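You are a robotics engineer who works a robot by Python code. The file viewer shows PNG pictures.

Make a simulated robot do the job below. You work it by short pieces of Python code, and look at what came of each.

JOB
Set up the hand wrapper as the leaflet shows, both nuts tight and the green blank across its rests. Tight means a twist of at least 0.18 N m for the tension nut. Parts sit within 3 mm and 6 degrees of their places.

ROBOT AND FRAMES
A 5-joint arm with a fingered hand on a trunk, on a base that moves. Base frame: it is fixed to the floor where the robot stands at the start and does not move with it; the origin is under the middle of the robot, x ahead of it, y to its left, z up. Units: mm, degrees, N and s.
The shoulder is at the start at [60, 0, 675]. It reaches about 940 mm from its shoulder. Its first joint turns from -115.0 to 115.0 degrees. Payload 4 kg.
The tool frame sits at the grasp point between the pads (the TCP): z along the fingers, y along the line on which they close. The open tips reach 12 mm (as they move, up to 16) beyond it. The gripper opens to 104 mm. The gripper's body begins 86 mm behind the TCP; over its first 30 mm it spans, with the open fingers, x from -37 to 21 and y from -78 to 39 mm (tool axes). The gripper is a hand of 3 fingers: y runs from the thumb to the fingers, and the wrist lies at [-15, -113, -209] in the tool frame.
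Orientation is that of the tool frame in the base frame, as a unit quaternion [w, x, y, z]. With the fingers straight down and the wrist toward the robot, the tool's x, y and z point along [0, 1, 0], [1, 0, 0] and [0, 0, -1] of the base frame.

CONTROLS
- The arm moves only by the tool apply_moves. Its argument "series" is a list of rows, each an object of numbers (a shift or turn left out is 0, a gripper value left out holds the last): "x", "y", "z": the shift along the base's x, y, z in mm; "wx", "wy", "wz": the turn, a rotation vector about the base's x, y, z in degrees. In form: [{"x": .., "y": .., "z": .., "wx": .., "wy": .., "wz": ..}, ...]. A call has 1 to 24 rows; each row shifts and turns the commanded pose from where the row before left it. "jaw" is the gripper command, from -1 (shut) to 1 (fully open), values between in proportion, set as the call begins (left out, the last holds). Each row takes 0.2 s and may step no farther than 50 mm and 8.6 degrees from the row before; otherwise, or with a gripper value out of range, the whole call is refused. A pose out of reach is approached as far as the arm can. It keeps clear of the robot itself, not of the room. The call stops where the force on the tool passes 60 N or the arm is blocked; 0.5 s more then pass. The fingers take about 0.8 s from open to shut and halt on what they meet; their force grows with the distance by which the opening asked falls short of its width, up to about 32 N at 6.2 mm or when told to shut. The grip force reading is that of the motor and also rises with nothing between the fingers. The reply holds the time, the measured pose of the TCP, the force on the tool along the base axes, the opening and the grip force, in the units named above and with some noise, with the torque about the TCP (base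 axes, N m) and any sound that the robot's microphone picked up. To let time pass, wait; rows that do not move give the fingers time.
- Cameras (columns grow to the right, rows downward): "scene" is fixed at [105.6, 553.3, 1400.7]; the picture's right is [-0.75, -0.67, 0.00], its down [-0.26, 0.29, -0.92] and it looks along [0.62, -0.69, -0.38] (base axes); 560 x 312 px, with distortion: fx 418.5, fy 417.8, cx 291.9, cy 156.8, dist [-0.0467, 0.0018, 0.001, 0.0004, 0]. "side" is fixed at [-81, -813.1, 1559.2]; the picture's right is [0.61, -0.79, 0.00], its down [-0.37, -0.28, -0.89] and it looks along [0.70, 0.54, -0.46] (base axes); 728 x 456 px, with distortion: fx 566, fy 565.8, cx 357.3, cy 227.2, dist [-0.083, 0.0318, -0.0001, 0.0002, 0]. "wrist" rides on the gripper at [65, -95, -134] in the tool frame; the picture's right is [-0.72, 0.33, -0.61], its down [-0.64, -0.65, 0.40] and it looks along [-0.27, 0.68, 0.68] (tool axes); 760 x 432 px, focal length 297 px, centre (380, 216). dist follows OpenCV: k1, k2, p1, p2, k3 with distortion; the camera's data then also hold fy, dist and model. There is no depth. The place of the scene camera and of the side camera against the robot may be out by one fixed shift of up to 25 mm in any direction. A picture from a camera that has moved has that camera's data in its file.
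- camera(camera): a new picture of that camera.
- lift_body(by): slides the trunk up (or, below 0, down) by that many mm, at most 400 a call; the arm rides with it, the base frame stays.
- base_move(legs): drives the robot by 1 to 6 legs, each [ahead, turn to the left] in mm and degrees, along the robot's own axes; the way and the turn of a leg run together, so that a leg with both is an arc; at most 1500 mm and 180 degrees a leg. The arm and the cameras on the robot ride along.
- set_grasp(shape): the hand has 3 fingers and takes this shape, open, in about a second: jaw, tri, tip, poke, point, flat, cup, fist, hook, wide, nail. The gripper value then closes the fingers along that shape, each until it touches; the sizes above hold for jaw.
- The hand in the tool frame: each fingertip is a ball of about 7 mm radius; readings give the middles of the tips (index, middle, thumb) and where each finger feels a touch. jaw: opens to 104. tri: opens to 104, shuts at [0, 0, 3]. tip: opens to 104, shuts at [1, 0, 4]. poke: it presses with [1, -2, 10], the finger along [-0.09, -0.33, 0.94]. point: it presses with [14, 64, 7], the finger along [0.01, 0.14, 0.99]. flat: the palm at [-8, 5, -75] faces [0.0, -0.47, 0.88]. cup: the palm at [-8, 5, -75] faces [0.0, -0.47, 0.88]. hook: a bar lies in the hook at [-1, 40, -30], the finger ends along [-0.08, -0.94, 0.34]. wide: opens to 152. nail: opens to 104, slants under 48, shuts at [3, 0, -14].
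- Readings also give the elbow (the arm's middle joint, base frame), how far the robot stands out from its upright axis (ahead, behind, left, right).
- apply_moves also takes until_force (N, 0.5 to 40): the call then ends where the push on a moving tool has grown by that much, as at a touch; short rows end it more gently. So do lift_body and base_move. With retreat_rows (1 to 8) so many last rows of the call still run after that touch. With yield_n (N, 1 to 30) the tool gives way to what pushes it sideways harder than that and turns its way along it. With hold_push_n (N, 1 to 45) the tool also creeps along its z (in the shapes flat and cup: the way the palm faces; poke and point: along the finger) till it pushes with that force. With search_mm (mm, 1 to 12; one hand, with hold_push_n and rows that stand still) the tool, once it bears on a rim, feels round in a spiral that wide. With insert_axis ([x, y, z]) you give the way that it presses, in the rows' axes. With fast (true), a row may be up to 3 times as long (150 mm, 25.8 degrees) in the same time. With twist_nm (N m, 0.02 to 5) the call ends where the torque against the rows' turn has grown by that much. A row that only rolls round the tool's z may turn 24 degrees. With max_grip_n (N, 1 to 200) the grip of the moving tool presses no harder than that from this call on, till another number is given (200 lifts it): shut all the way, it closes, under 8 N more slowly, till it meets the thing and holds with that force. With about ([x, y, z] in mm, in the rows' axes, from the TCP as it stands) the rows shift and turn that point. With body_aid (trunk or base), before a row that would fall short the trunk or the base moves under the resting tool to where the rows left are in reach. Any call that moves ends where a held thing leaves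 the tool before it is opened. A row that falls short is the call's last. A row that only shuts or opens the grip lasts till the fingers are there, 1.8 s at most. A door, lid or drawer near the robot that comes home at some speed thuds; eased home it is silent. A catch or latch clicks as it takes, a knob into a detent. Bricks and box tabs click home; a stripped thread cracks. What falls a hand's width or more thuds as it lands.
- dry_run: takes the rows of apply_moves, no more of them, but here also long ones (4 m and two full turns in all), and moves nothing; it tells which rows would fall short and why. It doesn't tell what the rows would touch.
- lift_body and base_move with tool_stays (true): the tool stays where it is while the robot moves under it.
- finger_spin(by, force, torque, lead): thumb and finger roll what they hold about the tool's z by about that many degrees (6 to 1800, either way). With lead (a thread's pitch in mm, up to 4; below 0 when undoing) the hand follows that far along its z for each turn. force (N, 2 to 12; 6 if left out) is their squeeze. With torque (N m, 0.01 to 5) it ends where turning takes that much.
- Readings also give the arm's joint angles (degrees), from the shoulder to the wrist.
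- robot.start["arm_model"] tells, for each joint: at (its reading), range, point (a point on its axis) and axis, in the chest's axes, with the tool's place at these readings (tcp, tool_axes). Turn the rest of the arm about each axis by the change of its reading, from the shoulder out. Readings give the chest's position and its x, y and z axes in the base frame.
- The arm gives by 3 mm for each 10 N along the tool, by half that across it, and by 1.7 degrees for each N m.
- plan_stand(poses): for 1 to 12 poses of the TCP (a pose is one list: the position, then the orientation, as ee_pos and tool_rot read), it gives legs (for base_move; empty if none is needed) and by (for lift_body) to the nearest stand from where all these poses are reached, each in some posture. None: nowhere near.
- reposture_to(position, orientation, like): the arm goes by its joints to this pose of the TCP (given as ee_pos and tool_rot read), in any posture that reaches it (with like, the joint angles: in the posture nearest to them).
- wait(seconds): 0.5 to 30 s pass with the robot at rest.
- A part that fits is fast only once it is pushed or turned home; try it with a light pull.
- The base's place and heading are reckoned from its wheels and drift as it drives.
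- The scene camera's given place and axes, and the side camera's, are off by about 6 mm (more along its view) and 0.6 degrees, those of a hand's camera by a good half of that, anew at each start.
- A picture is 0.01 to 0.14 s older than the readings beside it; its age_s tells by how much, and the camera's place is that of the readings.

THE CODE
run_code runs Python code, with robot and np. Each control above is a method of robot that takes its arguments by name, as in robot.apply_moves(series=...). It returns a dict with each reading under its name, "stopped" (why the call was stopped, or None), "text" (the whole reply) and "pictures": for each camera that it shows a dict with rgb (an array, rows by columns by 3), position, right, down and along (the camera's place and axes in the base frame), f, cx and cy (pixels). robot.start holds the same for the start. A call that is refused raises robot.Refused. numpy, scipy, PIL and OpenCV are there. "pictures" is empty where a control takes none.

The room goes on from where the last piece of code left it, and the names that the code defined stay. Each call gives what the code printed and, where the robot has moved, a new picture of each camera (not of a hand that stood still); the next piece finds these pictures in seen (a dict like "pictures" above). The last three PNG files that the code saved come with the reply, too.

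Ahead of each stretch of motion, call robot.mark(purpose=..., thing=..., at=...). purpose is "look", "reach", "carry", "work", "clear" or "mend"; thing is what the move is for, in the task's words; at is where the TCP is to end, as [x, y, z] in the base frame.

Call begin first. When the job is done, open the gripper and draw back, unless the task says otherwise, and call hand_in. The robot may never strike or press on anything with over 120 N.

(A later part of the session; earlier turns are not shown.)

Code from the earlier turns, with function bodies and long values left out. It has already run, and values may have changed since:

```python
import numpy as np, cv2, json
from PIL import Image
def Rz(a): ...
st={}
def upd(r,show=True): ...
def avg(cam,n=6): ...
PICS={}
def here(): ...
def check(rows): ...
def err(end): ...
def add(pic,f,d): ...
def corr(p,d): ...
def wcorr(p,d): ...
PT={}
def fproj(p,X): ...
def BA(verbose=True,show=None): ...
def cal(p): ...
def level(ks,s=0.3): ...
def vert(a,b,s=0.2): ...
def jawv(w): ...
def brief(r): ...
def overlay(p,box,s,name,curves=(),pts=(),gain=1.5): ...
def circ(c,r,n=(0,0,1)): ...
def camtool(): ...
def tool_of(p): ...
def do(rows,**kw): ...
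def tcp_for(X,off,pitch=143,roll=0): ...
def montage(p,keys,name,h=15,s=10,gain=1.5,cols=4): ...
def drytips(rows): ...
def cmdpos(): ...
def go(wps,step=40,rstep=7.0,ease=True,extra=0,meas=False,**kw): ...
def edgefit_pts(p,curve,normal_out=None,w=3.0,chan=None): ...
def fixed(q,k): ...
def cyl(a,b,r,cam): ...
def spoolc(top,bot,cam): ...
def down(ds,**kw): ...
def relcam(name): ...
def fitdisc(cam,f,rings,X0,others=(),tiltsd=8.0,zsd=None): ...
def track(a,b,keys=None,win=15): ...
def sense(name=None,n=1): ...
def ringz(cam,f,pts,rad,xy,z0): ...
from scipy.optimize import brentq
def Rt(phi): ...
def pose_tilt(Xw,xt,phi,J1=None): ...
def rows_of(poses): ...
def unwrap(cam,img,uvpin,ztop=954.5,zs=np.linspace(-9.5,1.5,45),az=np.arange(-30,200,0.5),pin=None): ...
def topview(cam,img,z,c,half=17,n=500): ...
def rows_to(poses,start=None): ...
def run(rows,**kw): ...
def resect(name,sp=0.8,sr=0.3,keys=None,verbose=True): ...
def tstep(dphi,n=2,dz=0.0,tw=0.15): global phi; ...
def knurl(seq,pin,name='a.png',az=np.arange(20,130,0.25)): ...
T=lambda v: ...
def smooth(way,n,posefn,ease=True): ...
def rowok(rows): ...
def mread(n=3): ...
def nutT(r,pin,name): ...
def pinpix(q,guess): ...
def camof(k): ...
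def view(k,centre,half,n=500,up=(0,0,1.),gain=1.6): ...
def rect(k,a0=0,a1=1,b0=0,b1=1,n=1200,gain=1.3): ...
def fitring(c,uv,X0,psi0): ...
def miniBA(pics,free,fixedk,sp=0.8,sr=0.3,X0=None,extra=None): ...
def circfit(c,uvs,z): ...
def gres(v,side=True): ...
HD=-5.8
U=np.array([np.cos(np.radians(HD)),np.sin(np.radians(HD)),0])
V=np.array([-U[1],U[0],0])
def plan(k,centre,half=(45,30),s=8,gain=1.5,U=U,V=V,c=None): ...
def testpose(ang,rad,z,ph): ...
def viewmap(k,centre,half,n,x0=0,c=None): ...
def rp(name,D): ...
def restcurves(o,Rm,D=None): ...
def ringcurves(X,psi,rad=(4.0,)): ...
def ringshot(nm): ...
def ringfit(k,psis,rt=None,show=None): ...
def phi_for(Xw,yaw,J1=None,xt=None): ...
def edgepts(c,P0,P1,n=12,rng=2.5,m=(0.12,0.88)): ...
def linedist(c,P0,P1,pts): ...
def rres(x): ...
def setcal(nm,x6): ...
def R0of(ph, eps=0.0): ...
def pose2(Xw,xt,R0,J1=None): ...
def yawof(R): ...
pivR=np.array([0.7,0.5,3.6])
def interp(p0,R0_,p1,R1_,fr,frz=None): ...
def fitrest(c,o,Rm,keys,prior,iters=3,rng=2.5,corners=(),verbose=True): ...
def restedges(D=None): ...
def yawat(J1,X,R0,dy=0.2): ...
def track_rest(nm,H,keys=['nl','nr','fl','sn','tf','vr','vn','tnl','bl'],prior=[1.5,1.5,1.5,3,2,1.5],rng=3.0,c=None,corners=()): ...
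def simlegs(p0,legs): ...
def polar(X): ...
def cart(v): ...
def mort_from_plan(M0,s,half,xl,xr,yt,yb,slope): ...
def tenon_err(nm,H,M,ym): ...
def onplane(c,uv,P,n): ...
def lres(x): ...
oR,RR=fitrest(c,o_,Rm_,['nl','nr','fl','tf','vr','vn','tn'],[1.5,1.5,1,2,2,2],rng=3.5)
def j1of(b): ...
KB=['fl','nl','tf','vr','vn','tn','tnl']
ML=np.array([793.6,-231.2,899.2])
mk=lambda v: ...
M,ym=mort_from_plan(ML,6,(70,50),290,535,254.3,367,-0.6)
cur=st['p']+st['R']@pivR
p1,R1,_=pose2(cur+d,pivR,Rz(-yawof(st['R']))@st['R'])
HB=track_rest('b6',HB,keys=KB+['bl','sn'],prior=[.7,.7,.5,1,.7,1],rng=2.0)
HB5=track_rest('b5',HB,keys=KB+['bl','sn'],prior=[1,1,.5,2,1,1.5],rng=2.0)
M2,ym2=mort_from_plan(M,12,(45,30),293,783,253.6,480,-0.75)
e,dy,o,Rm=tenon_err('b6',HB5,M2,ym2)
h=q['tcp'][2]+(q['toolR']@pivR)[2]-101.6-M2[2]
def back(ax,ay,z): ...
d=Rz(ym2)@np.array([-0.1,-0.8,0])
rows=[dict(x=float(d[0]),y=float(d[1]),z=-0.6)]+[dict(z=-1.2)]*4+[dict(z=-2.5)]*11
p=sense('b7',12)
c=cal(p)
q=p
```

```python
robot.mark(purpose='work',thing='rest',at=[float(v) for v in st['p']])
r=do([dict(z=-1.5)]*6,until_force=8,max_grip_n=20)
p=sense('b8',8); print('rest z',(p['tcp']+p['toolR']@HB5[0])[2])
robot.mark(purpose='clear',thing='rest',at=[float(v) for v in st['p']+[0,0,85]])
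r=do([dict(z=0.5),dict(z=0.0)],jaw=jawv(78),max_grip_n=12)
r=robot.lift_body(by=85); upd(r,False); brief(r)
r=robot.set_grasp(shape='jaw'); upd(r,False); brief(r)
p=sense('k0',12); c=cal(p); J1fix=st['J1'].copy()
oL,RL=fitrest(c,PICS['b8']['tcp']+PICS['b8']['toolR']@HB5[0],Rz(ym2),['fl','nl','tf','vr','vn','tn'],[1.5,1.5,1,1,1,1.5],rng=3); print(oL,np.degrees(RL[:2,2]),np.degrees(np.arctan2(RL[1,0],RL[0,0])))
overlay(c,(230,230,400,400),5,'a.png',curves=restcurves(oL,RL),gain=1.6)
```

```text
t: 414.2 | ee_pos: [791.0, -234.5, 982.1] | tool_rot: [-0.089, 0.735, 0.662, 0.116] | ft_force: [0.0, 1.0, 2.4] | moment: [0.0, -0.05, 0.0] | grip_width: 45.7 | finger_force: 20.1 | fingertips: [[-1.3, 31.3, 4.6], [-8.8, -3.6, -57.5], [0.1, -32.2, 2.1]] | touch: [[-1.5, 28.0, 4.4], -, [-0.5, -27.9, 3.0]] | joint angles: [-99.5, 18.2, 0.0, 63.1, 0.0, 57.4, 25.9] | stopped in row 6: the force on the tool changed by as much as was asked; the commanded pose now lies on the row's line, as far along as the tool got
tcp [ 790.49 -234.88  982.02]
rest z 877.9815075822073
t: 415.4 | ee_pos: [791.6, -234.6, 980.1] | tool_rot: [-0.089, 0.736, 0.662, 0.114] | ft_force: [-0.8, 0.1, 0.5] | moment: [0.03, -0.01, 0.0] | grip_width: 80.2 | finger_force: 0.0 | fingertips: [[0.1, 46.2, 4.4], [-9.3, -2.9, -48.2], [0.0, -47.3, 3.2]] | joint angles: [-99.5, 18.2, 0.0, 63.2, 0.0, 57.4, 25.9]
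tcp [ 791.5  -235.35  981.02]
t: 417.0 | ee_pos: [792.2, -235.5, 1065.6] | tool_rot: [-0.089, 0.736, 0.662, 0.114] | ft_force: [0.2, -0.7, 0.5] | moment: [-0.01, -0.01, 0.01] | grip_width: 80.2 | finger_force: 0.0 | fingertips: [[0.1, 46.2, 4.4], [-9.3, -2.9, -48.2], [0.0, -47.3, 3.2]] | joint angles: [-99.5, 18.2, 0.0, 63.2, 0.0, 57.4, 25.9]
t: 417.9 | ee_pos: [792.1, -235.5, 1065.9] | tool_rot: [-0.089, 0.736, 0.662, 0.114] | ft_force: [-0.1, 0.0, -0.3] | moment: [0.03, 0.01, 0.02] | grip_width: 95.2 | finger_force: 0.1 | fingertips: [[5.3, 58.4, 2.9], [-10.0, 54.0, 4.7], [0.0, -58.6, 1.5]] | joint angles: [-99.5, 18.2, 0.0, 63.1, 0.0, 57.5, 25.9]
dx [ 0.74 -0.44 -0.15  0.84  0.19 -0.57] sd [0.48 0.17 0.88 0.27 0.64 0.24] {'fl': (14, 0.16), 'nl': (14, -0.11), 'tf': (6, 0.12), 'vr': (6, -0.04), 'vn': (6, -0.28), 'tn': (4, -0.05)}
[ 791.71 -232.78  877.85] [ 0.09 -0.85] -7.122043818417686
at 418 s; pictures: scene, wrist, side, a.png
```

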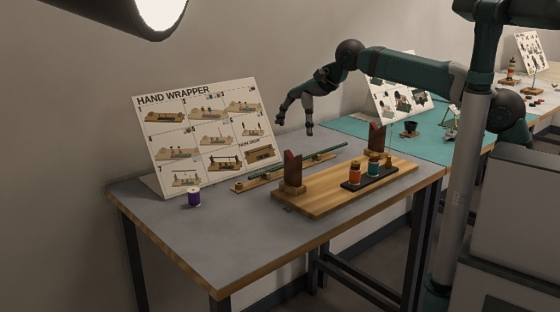

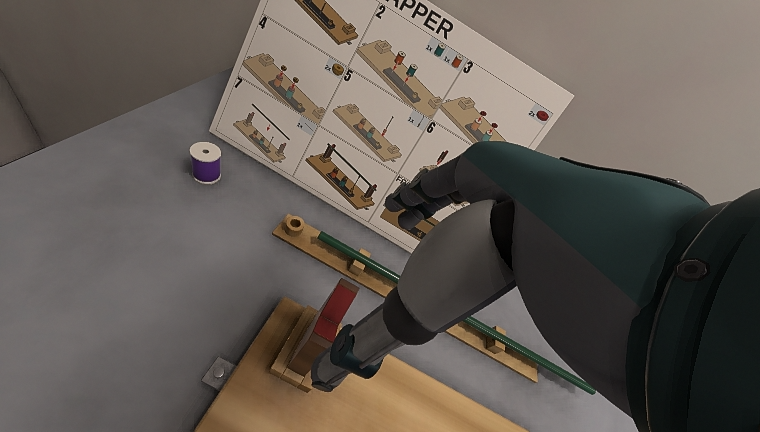

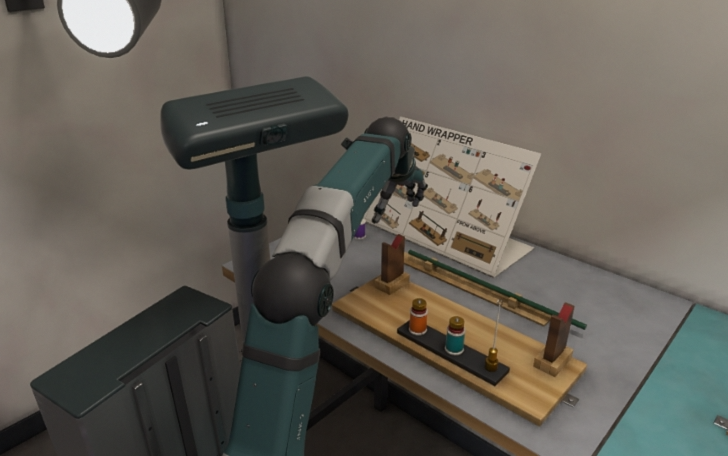

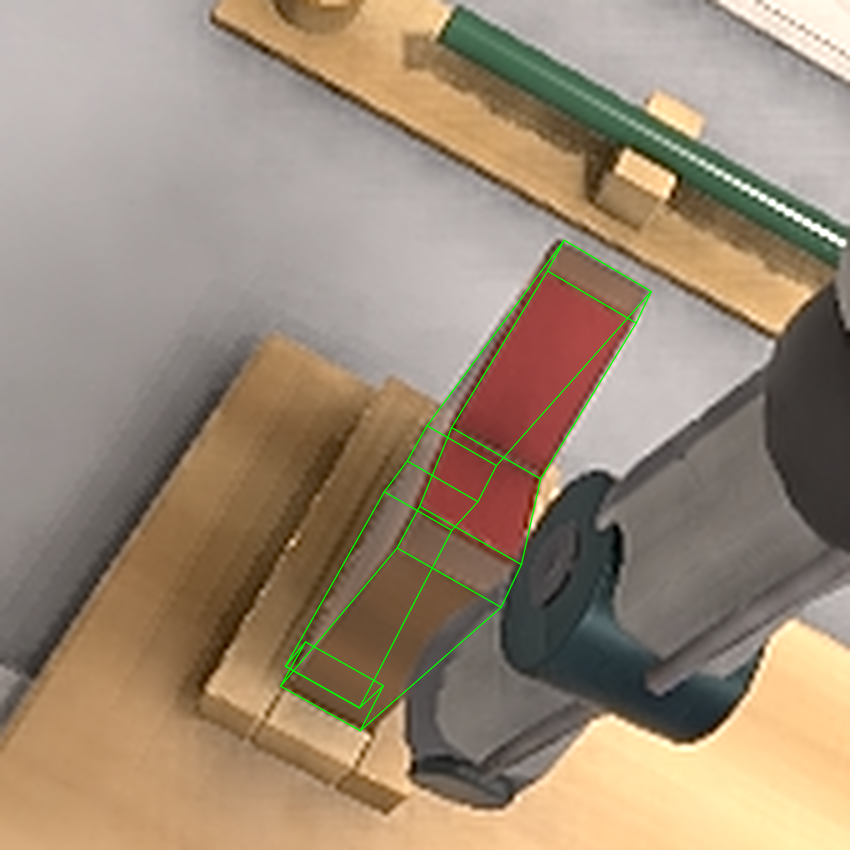

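```python
bdir=(PT['blankL']-PT['blankR']); bdir/=np.linalg.norm(bdir); bn=np.array([bdir[1],-bdir[0],0]); print(bdir,np.linalg.norm(PT['blankL']-PT['blankR']))
def endview(k,X,c=None): return plan(k,X,half=(20,20),s=9,U=bn,V=bdir,c=c,gain=1.3)
off=np.array([-3.5,-3,0])
r1=[endview('k0',PT['blankL']+off,cal(PICS['k0'])),endview('b7',PT['blankL']+off,cal(PICS['b7'])),endview('g0',PT['blankL']),endview('b2',PT['blankL']+[-1.8,-1,0],cal(PICS['b2']))]
r2=[endview('k0',PT['blankR']+off,cal(PICS['k0'])),endview('a8',PT['blankR']+[-2.8,-1,0],cal(PICS['a8'])),endview('g7',PT['blankR']),endview('n2c',PT['blankR'])]
Image.fromarray(np.vstack([np.hstack(r1),np.hstack(r2)])).save('a.png')
for k in('k0','b7','g0','b2','a8','g7','n2c'): print(k,cal(PICS[k])['position'])
```

```text
[ 0.1  1.  -0. ] 441.40271332797556
k0 [ 693.21 -200.45 1213.05]
b7 [ 694.52 -199.47 1129.01]
g0 [ 839.25 -109.01 1094.91]
b2 [ 753.17   19.8  1112.24]
a8 [ 665.62 -512.38 1105.37]
g7 [ 661.86 -431.92 1074.65]
n2c [ 659.57 -323.64 1109.61]
at 418 s; pictures: a.png
```

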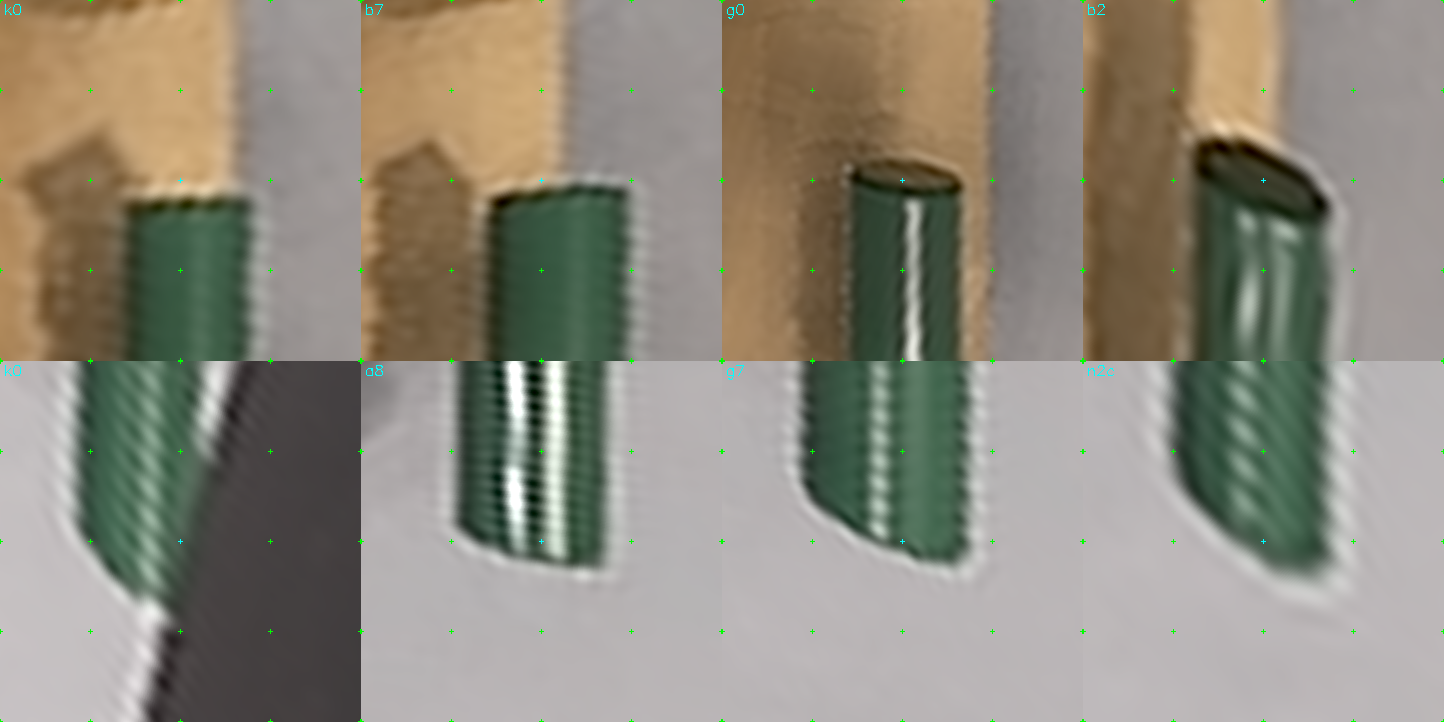

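```python
BC=np.array([902.6,-412.2,887.5]); YB=-6.3
robot.mark(purpose='reach',thing='green blank',at=[float(v) for v in BC+[0,0,3]])
r=robot.base_move(legs=[[-62,0]]); upd(r,False); brief(r); J1fix=st['J1'].copy(); print(J1fix); p=sense()
pivK=np.array([-1.0,0.5,3.6])
phK=brentq(lambda f:yawof(pose2(BC,pivK,R0of(f,1.5))[1])-YB,-10,15); print('phi',phK)
cur=st['p']+st['R']@pivK
W=[np.r_[cur,16.4,0.8],np.r_[825,-270,1045,10,1.0],np.r_[875,-375,985,3.5,1.3],np.r_[BC+[-3,3,48],phK,1.5],np.r_[BC+[0,0,30],phK,1.5]]
poses=smooth(W,12,lambda v:pose2(v[:3],pivK,R0of(v[3],v[4])))
rows=rows_to(poses,start=(st['p'].copy(),st['R'].copy()))
if rowok(rows):
    r=run(rows,jaw=jawv(34))
    if r:
        p=sense('k1',12); c=cal(p)
        Vb=np.array([-np.sin(np.radians(YB)),np.cos(np.radians(YB)),0]); Ub=np.array([Vb[1],-Vb[0],0])
        Image.fromarray(np.rot90(plan('k1',BC+Vb*100,half=(30,140),s=5,U=Ub,V=Vb,c=c,gain=1.5)).copy()).save('a.png')
```

```text
t: 419.1 | ee_pos: [786.3, -171.9, 1065.7] | tool_rot: [-0.089, 0.734, 0.663, 0.116] | ft_force: [0.0, 0.2, -0.2] | moment: [-0.01, 0.0, 0.01] | grip_width: 98.6 | finger_force: 0.0 | fingertips: [[6.1, 59.3, 2.7], [-11.1, 59.1, 4.0], [0.0, -58.6, 1.5]] | joint angles: [-99.4, 18.2, 0.0, 63.1, 0.0, 57.5, 25.9]
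[ 190.59 -354.07]
phi 0.367849996619275
n 12 max step 34.5 mm 1.9 deg
t: 421.9 | ee_pos: [902.3, -411.4, 920.8] | tool_rot: [0.006, 0.744, 0.668, 0.011] | ft_force: [-0.9, 0.2, -0.7] | moment: [0.03, 0.0, 0.0] | grip_width: 34.1 | finger_force: 0.0 | fingertips: [[6.4, 23.9, 3.5], [-10.8, 25.2, 3.7], [0.1, -24.8, 3.7]] | joint angles: [-79.2, 38.4, 0.0, 53.5, 0.0, 49.7, 0.6]
tcp [ 902.16 -411.5   921.49]
at 422 s; pictures: scene, wrist, side, a.png
```

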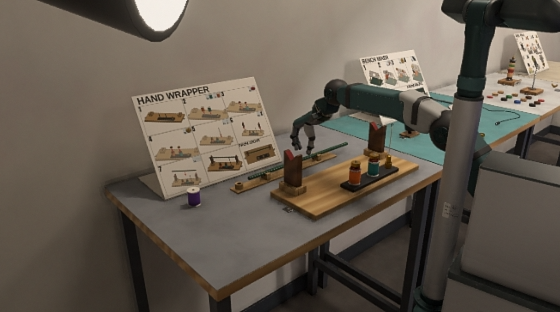

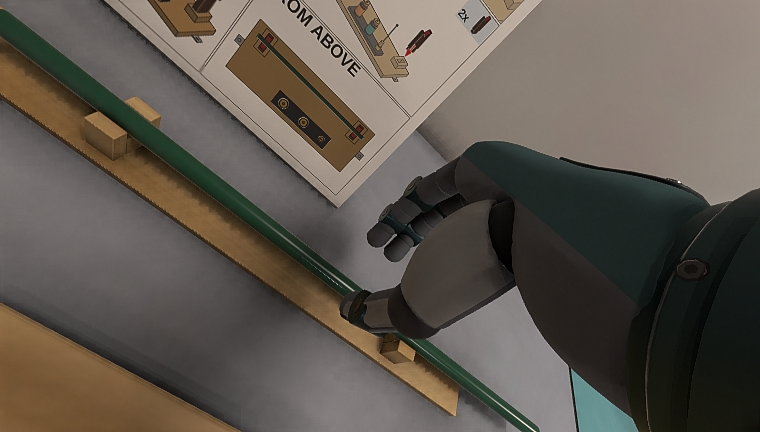

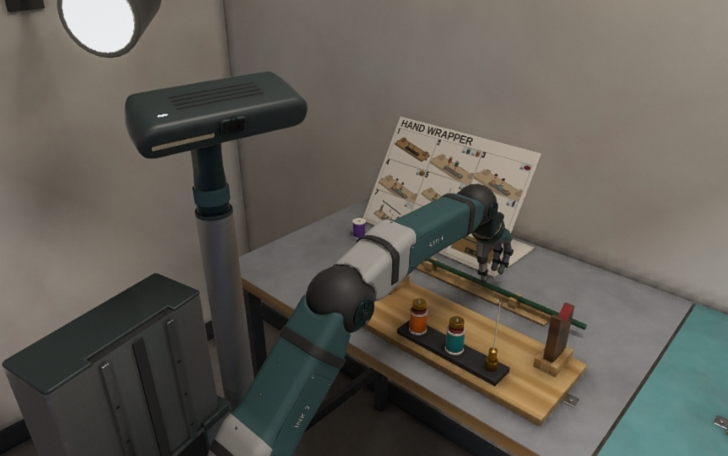

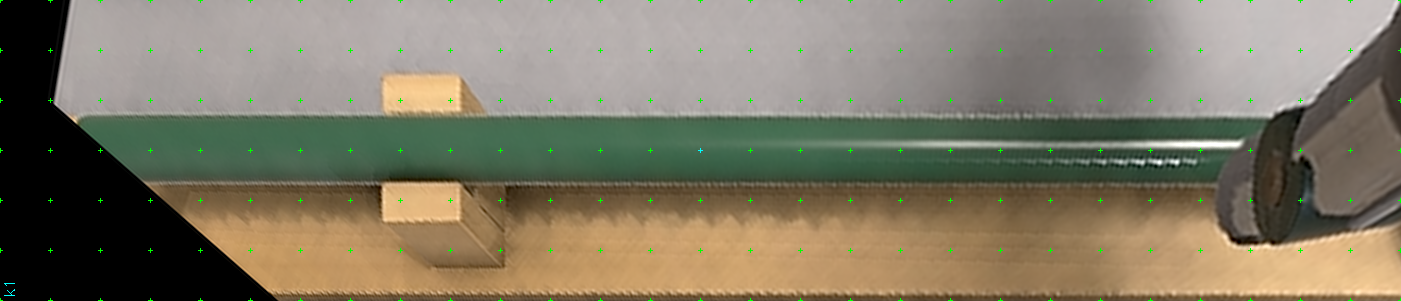

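```python
qS=avg('side',4); qC=avg('scene',4); p=sense('k2',4)
Image.fromarray(np.clip(qS['f32'],0,255).astype(np.uint8)).resize((1456,912),Image.LANCZOS).save('s.png')
Image.fromarray(np.clip(qC['f32'],0,255).astype(np.uint8)).resize((1400,780),Image.LANCZOS).save('c.png')
Image.fromarray(np.clip(p['f32']*1.2,0,255).astype(np.uint8)).resize((1520,864),Image.LANCZOS).save('w.png')
print(BC,YB,Ub,Vb,oL,oR,pivK,phK,J1fix, U,V,HD)
print([k for k in PICS][-25:])
```

```text
[ 902.6 -412.2  887.5] -6.3 [ 0.99 -0.11  0.  ] [0.11 0.99 0.  ] [ 791.71 -232.78  877.85] [ 755.1  -610.78  877.95] [-1.   0.5  3.6] 0.367849996619275 [ 190.59 -354.07] [ 0.99 -0.1   0.  ] [0.1  0.99 0.  ] -5.8
['g13', 'a0', 'a1', 'a2', 'a3', 'a4', 'a5', 'a6', 'a7', 'a8', 'a9', 'a10', 'a11', 'b0', 'b1', 'b2', 'b3', 'b4', 'b5', 'b6', 'b7', 'b8', 'k0', 'k1', 'k2']
at 422 s; pictures: s.png, c.png, w.png
```

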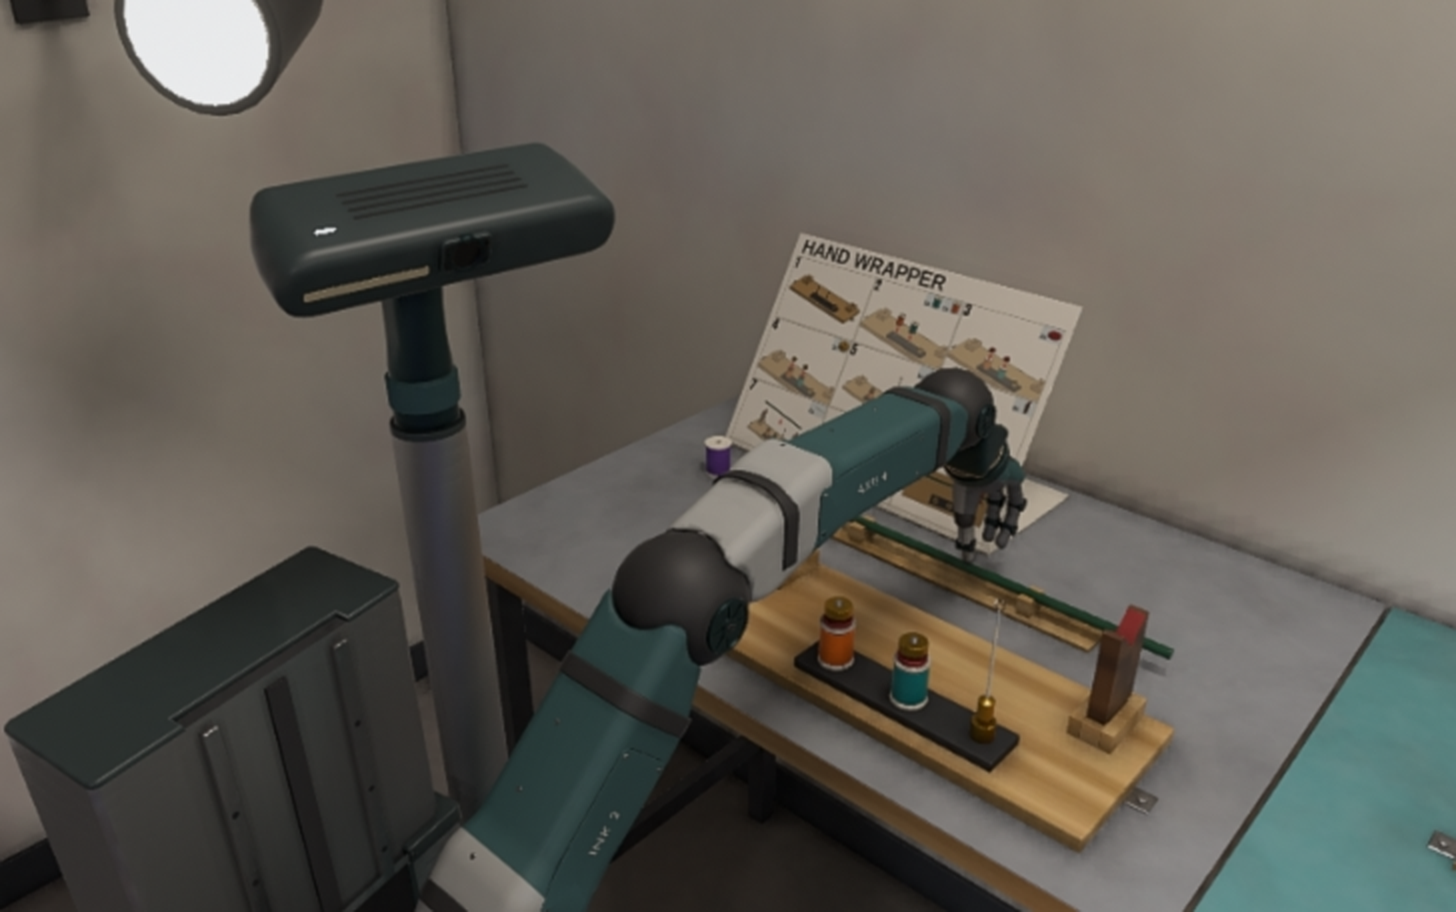

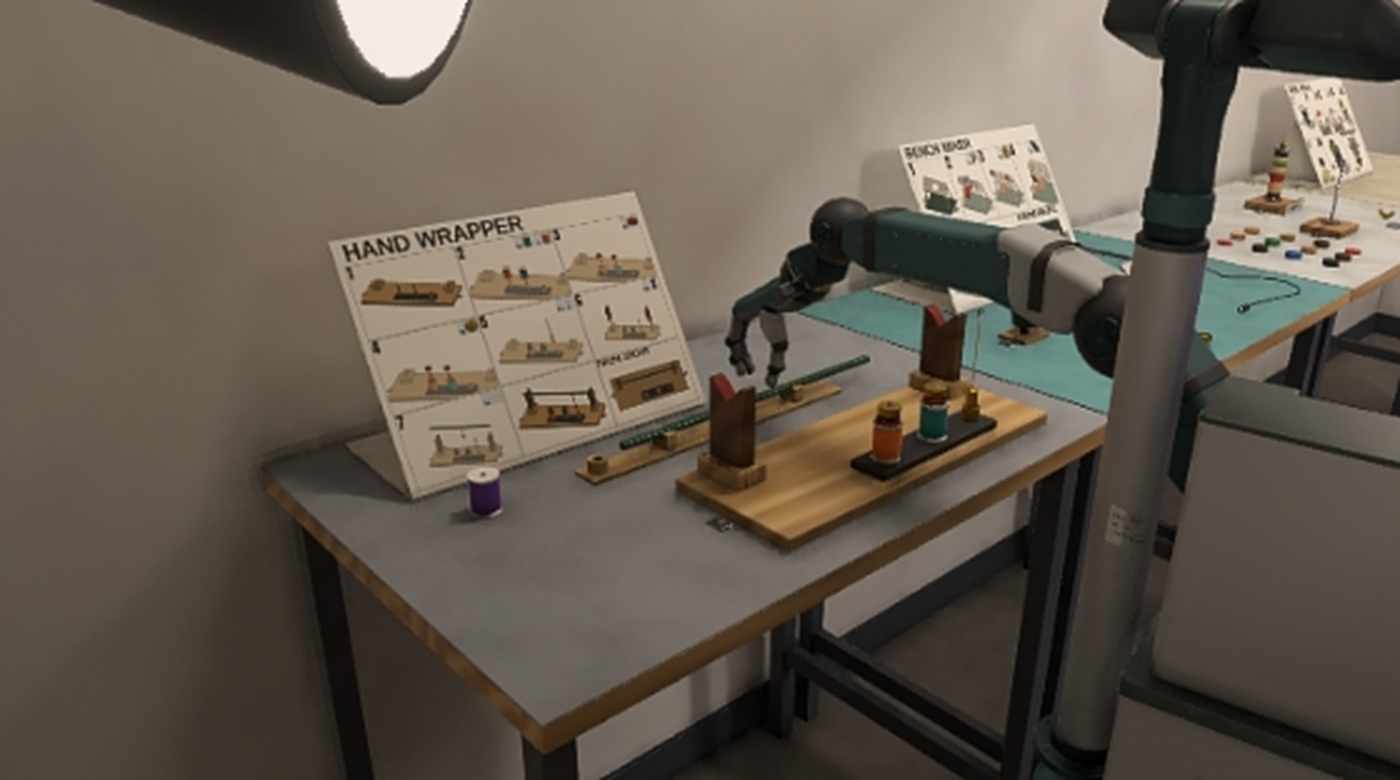

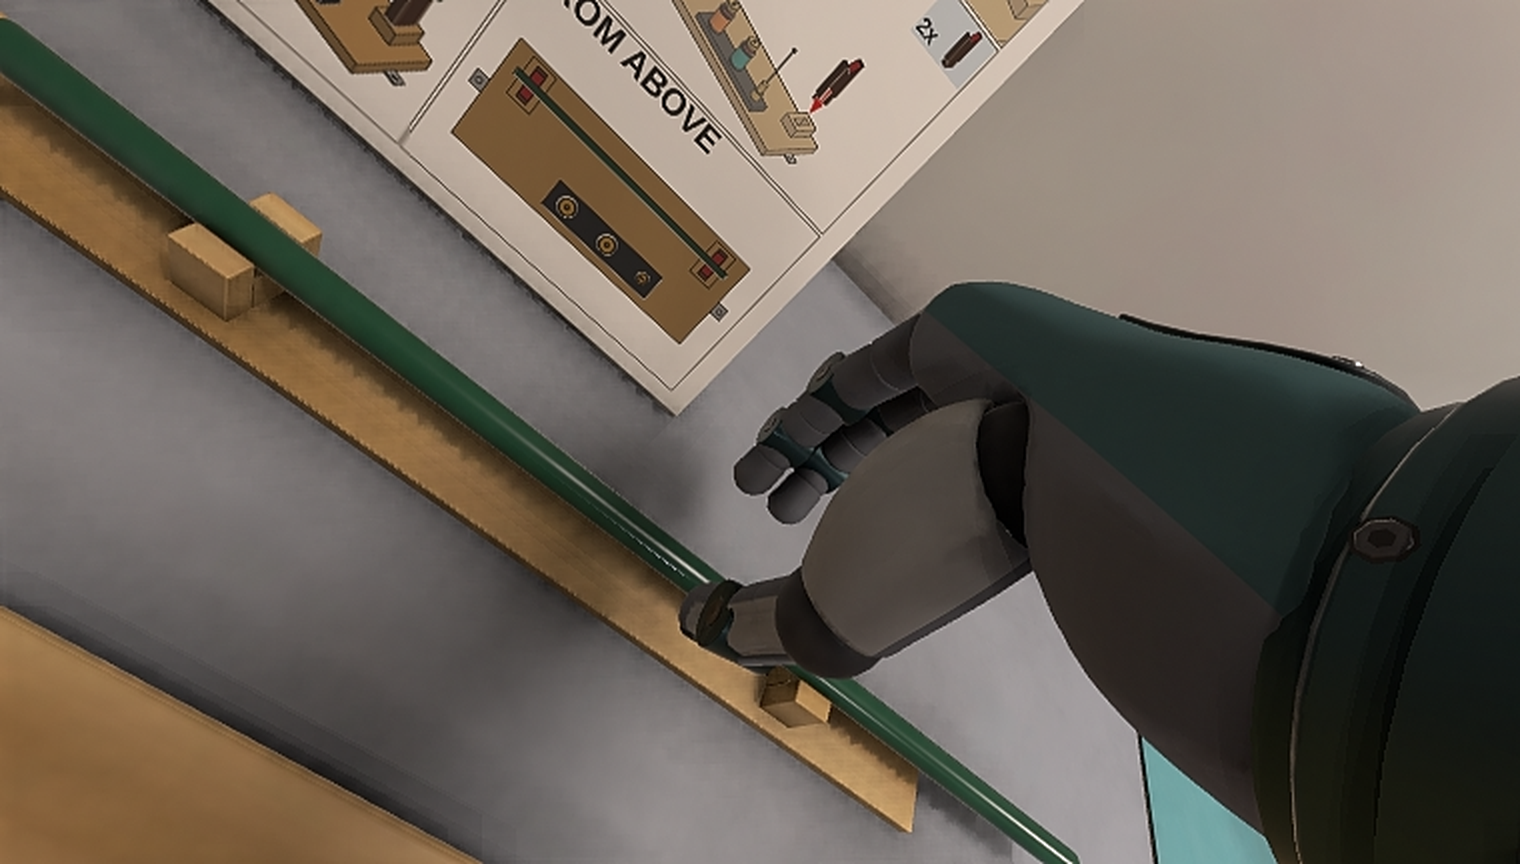

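```python
c=camof('k2')
def cyl(P0,P1,r,c):
    a=(P1-P0)/np.linalg.norm(P1-P0); o=np.array(c['position']); out=[]
    w=(o-P0)-a*((o-P0)@a); d=np.linalg.norm(w); e1=w/d; e2=np.cross(a,e1); al=np.arccos(r/d)
    for s_ in(1,-1):
        n=np.cos(al)*e1+s_*np.sin(al)*e2
        out.append([P0+(P1-P0)*f+r*n for f in np.linspace(0,1,12)])
    t=np.linspace(0,2*np.pi,25)
    for P in(P0,P1): out.append([P+r*(np.cos(x)*e1+np.sin(x)*e2) for x in t])
    return out
cv=cyl(BC+220.3*Vb,BC-220.3*Vb,5.65,c)
overlay(c,(0,0,100,80),9,'a.png',cv,gain=2.2)
overlay(c,(470,370,570,432),9,'b.png',cv,gain=1.6)
overlay(c,(0,0,760,432),2,'c.png',cv,gain=1.3)
```

```text
at 422 s; pictures: a.png, b.png, c.png
```

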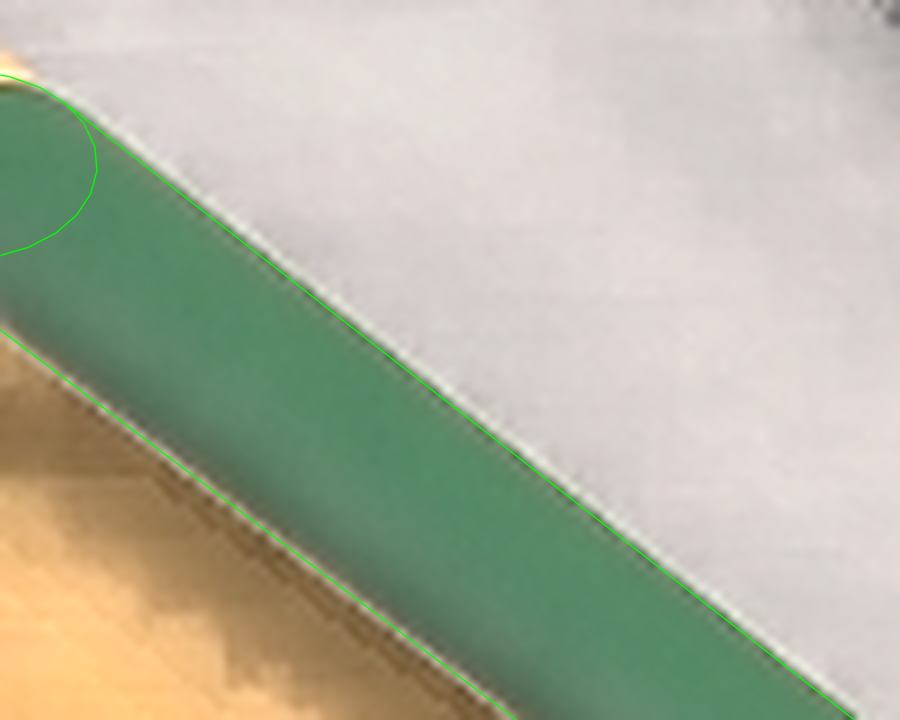

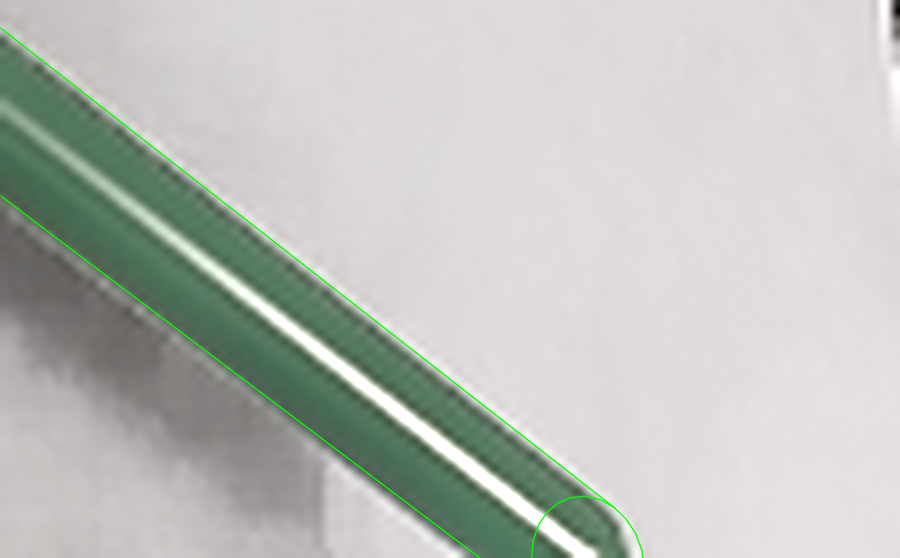

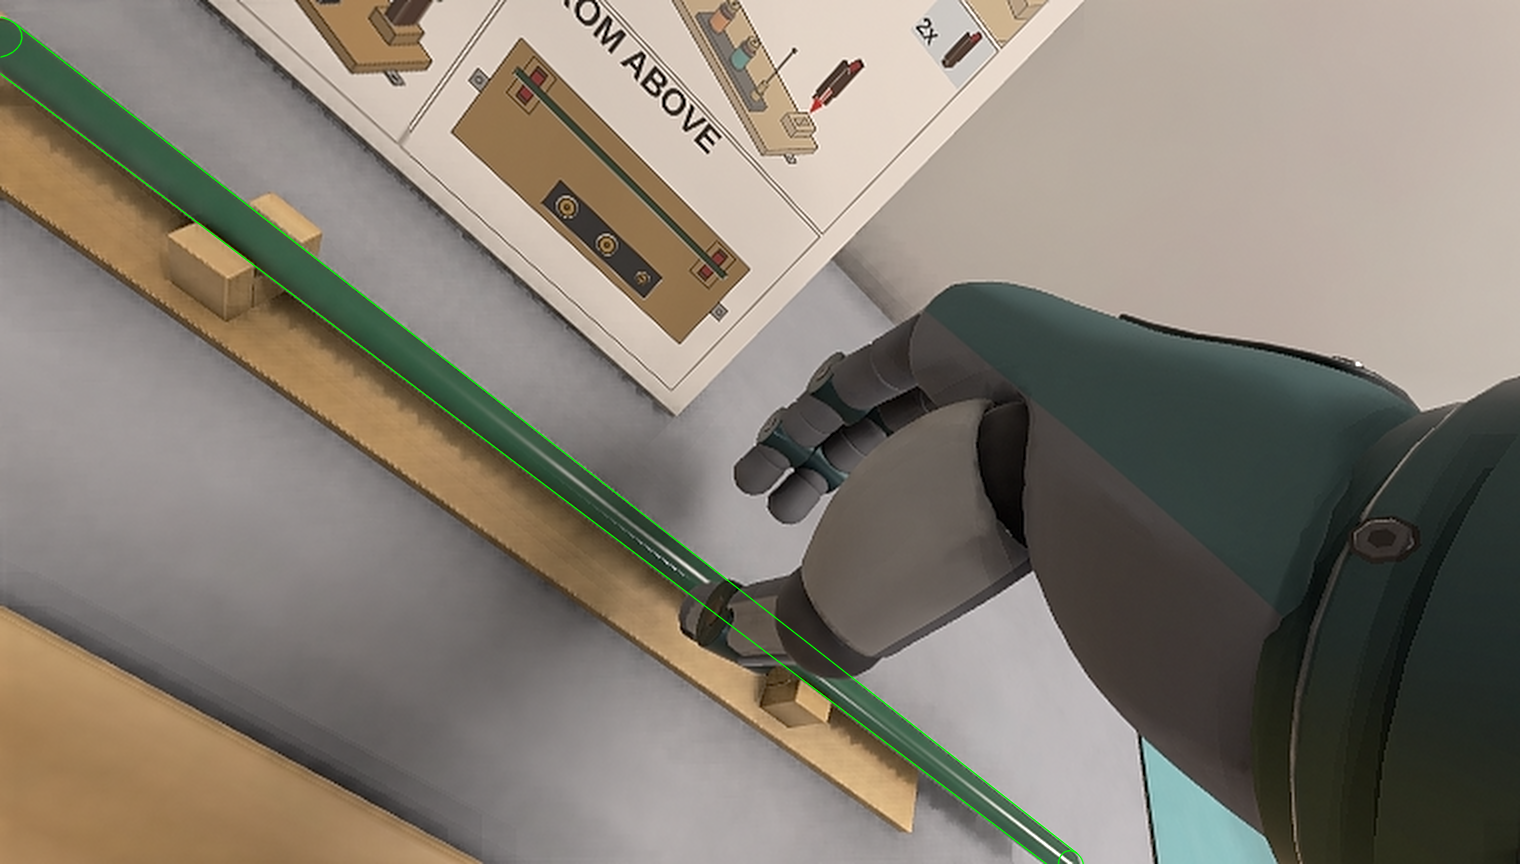

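```python
Xg=BC+0.3*Vb; Xg[2]=886.9
pg,Rg,th=pose2(Xg,pivK,R0of(phK,1.5))
print(pg,yawof(Rg),st['p'],yawof(st['R']))
P=interp(st['p'],st['R'],pg,Rg,[0.3,0.62,0.87,1.0])
rows=rows_to(P,start=(st['p'],st['R'])); rowok(rows)
robot.mark(purpose='reach',thing='green blank',at=[float(x) for x in pg])
r=run(rows,until_force=4)
p=sense('k3',3); print(st['p']+st['R']@pivK, yawof(st['R']))
c=camof('k3'); overlay(c,(0,0,760,432),2,'c.png',cyl(BC+220.3*Vb,BC-220.3*Vb,5.65,c),gain=1.3)
```

```text
[ 902.15 -410.87  890.49] -6.275935021525647 [ 902.16 -411.5   921.49] -6.2651179171351945
n 4 max step 9.9 mm 0.0 deg
t: 423.6 | ee_pos: [902.8, -411.0, 890.5] | tool_rot: [0.006, 0.744, 0.668, 0.011] | ft_force: [-0.1, 0.9, 0.2] | moment: [0.01, 0.03, -0.03] | grip_width: 34.1 | finger_force: 0.0 | fingertips: [[6.4, 23.9, 3.5], [-10.8, 25.2, 3.7], [0.1, -24.8, 3.7]] | joint angles: [-79.2, 38.2, 0.0, 58.7, 0.0, 44.7, 0.6]
tcp [ 902.75 -411.56  890.73]
[ 903.23 -412.59  887.14] -6.296617050990606
at 424 s; pictures: scene, wrist, side, c.png
```

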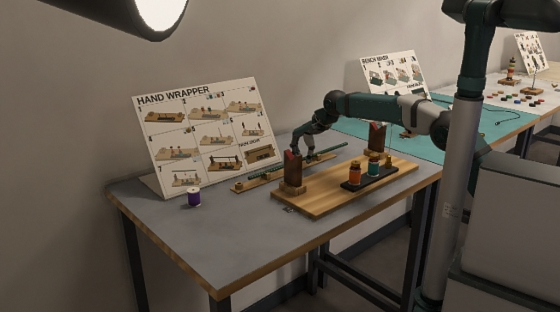

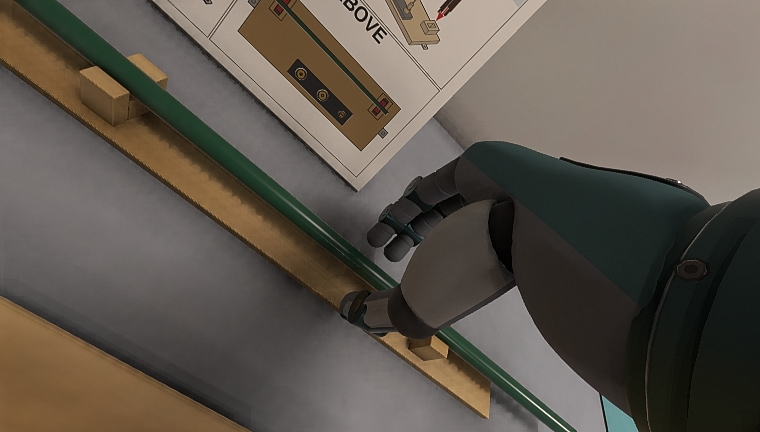

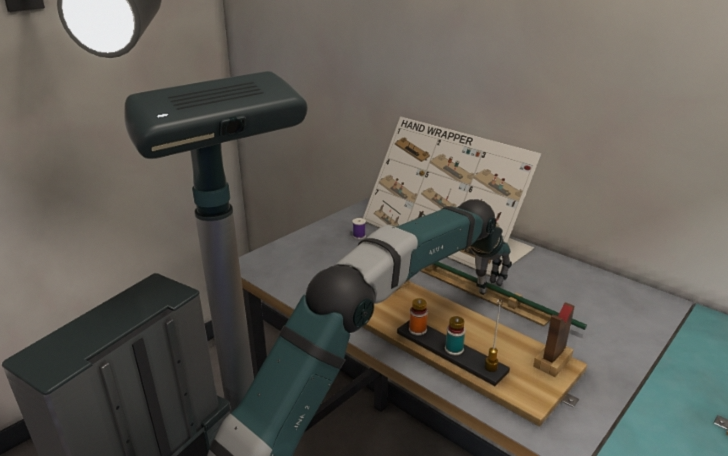

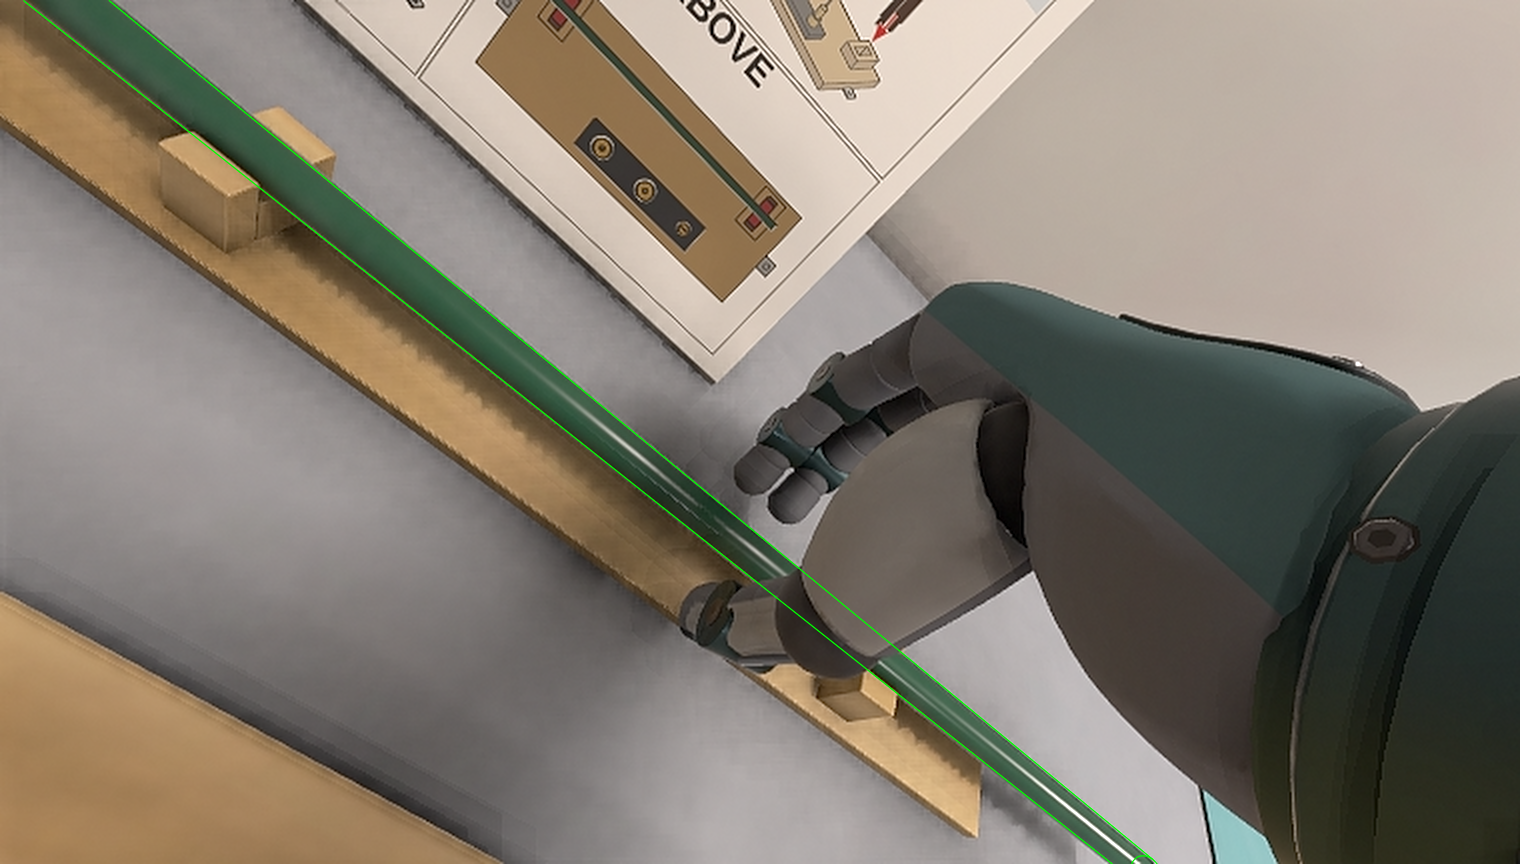

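```python
r=do([{'jaw':-1},{},{}],max_grip_n=9)
print(r['text'])
p=sense('k4',3)
c=camof('k4'); overlay(c,(0,0,760,432),2,'c.png',cyl(BC+220.3*Vb,BC-220.3*Vb,5.65,c),gain=1.3)
```

```text
Traceback (most recent call last):
  File "code175", line 1, in <module>
    r=do([{'jaw':-1},{},{}],max_grip_n=9)
  File "code18", line 23, in do
    r=robot.apply_moves(series=rows,**kw); upd(r,False); brief(r); sense(); print('tcp',st['p']); return r
Refused: a row must be an object with the names that the interface gives
at 424 s; pictures: none, as the robot has not moved
```

```python
r=do([{'z':0},{'z':0},{'z':0}],jaw=-1,max_grip_n=9)
print(r['text'])
p=sense('k4',3)
c=camof('k4'); overlay(c,(0,0,760,432),2,'c.png',cyl(BC+220.3*Vb,BC-220.3*Vb,5.65,c),gain=1.3)
```

```text
t: 425.7 | ee_pos: [903.2, -410.7, 889.9] | tool_rot: [0.006, 0.744, 0.668, 0.011] | ft_force: [1.5, -0.2, -0.8] | mean force: [0.7, -0.04, 0.43] | moment: [-0.01, 0.01, 0.02] | grip_width: 8.1 | finger_force: 8.9 | fingertips: [[6.1, 8.8, 2.2], [-11.2, 8.7, 4.0], [-0.4, -12.7, 3.0]] | touch: [[5.7, 4.5, 2.7], [-12.0, 4.0, 3.8], [0.7, -6.5, 3.1]] | joint angles: [-79.3, 38.1, 0.0, 58.9, 0.0, 44.5, 0.6]
tcp [ 902.87 -411.15  891.14]
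t: 425.7
ee_pos: [903.2, -410.7, 889.9]
tool_rot: [0.006, 0.744, 0.668, 0.011]
ft_force: [1.5, -0.2, -0.8]
mean force: [0.7, -0.04, 0.43]
moment: [-0.01, 0.01, 0.02]
grip_width: 8.1
finger_force: 8.9
shape: jaw
fingertips: [[6.1, 8.8, 2.2], [-11.2, 8.7, 4.0], [-0.4, -12.7, 3.0]]
touch: [[5.7, 4.5, 2.7], [-12.0, 4.0, 3.8], [0.7, -6.5, 3.1]]
joint angles: [-79.3, 38.1, 0.0, 58.9, 0.0, 44.5, 0.6]
elbow: [425.6, -379.5, 1102.4]
joints allow a turn about the tool's z of: [0.0, 0.0]
trunk travel left (down, up): [-372.0, 618.0]
robot x, y, heading: [189.8, -292.1, -85.3]
stands out: [286.0, 286.0, 752.0, 326.0]
chest position: [185.5, -293.8, 858.3]
chest axes: [[0.0861, -0.9963, 0.0], [0.9963, 0.0861, -0.0005], [0.0005, 0.0, 1.0]]
at 426 s; pictures: scene, wrist, side, c.png
```

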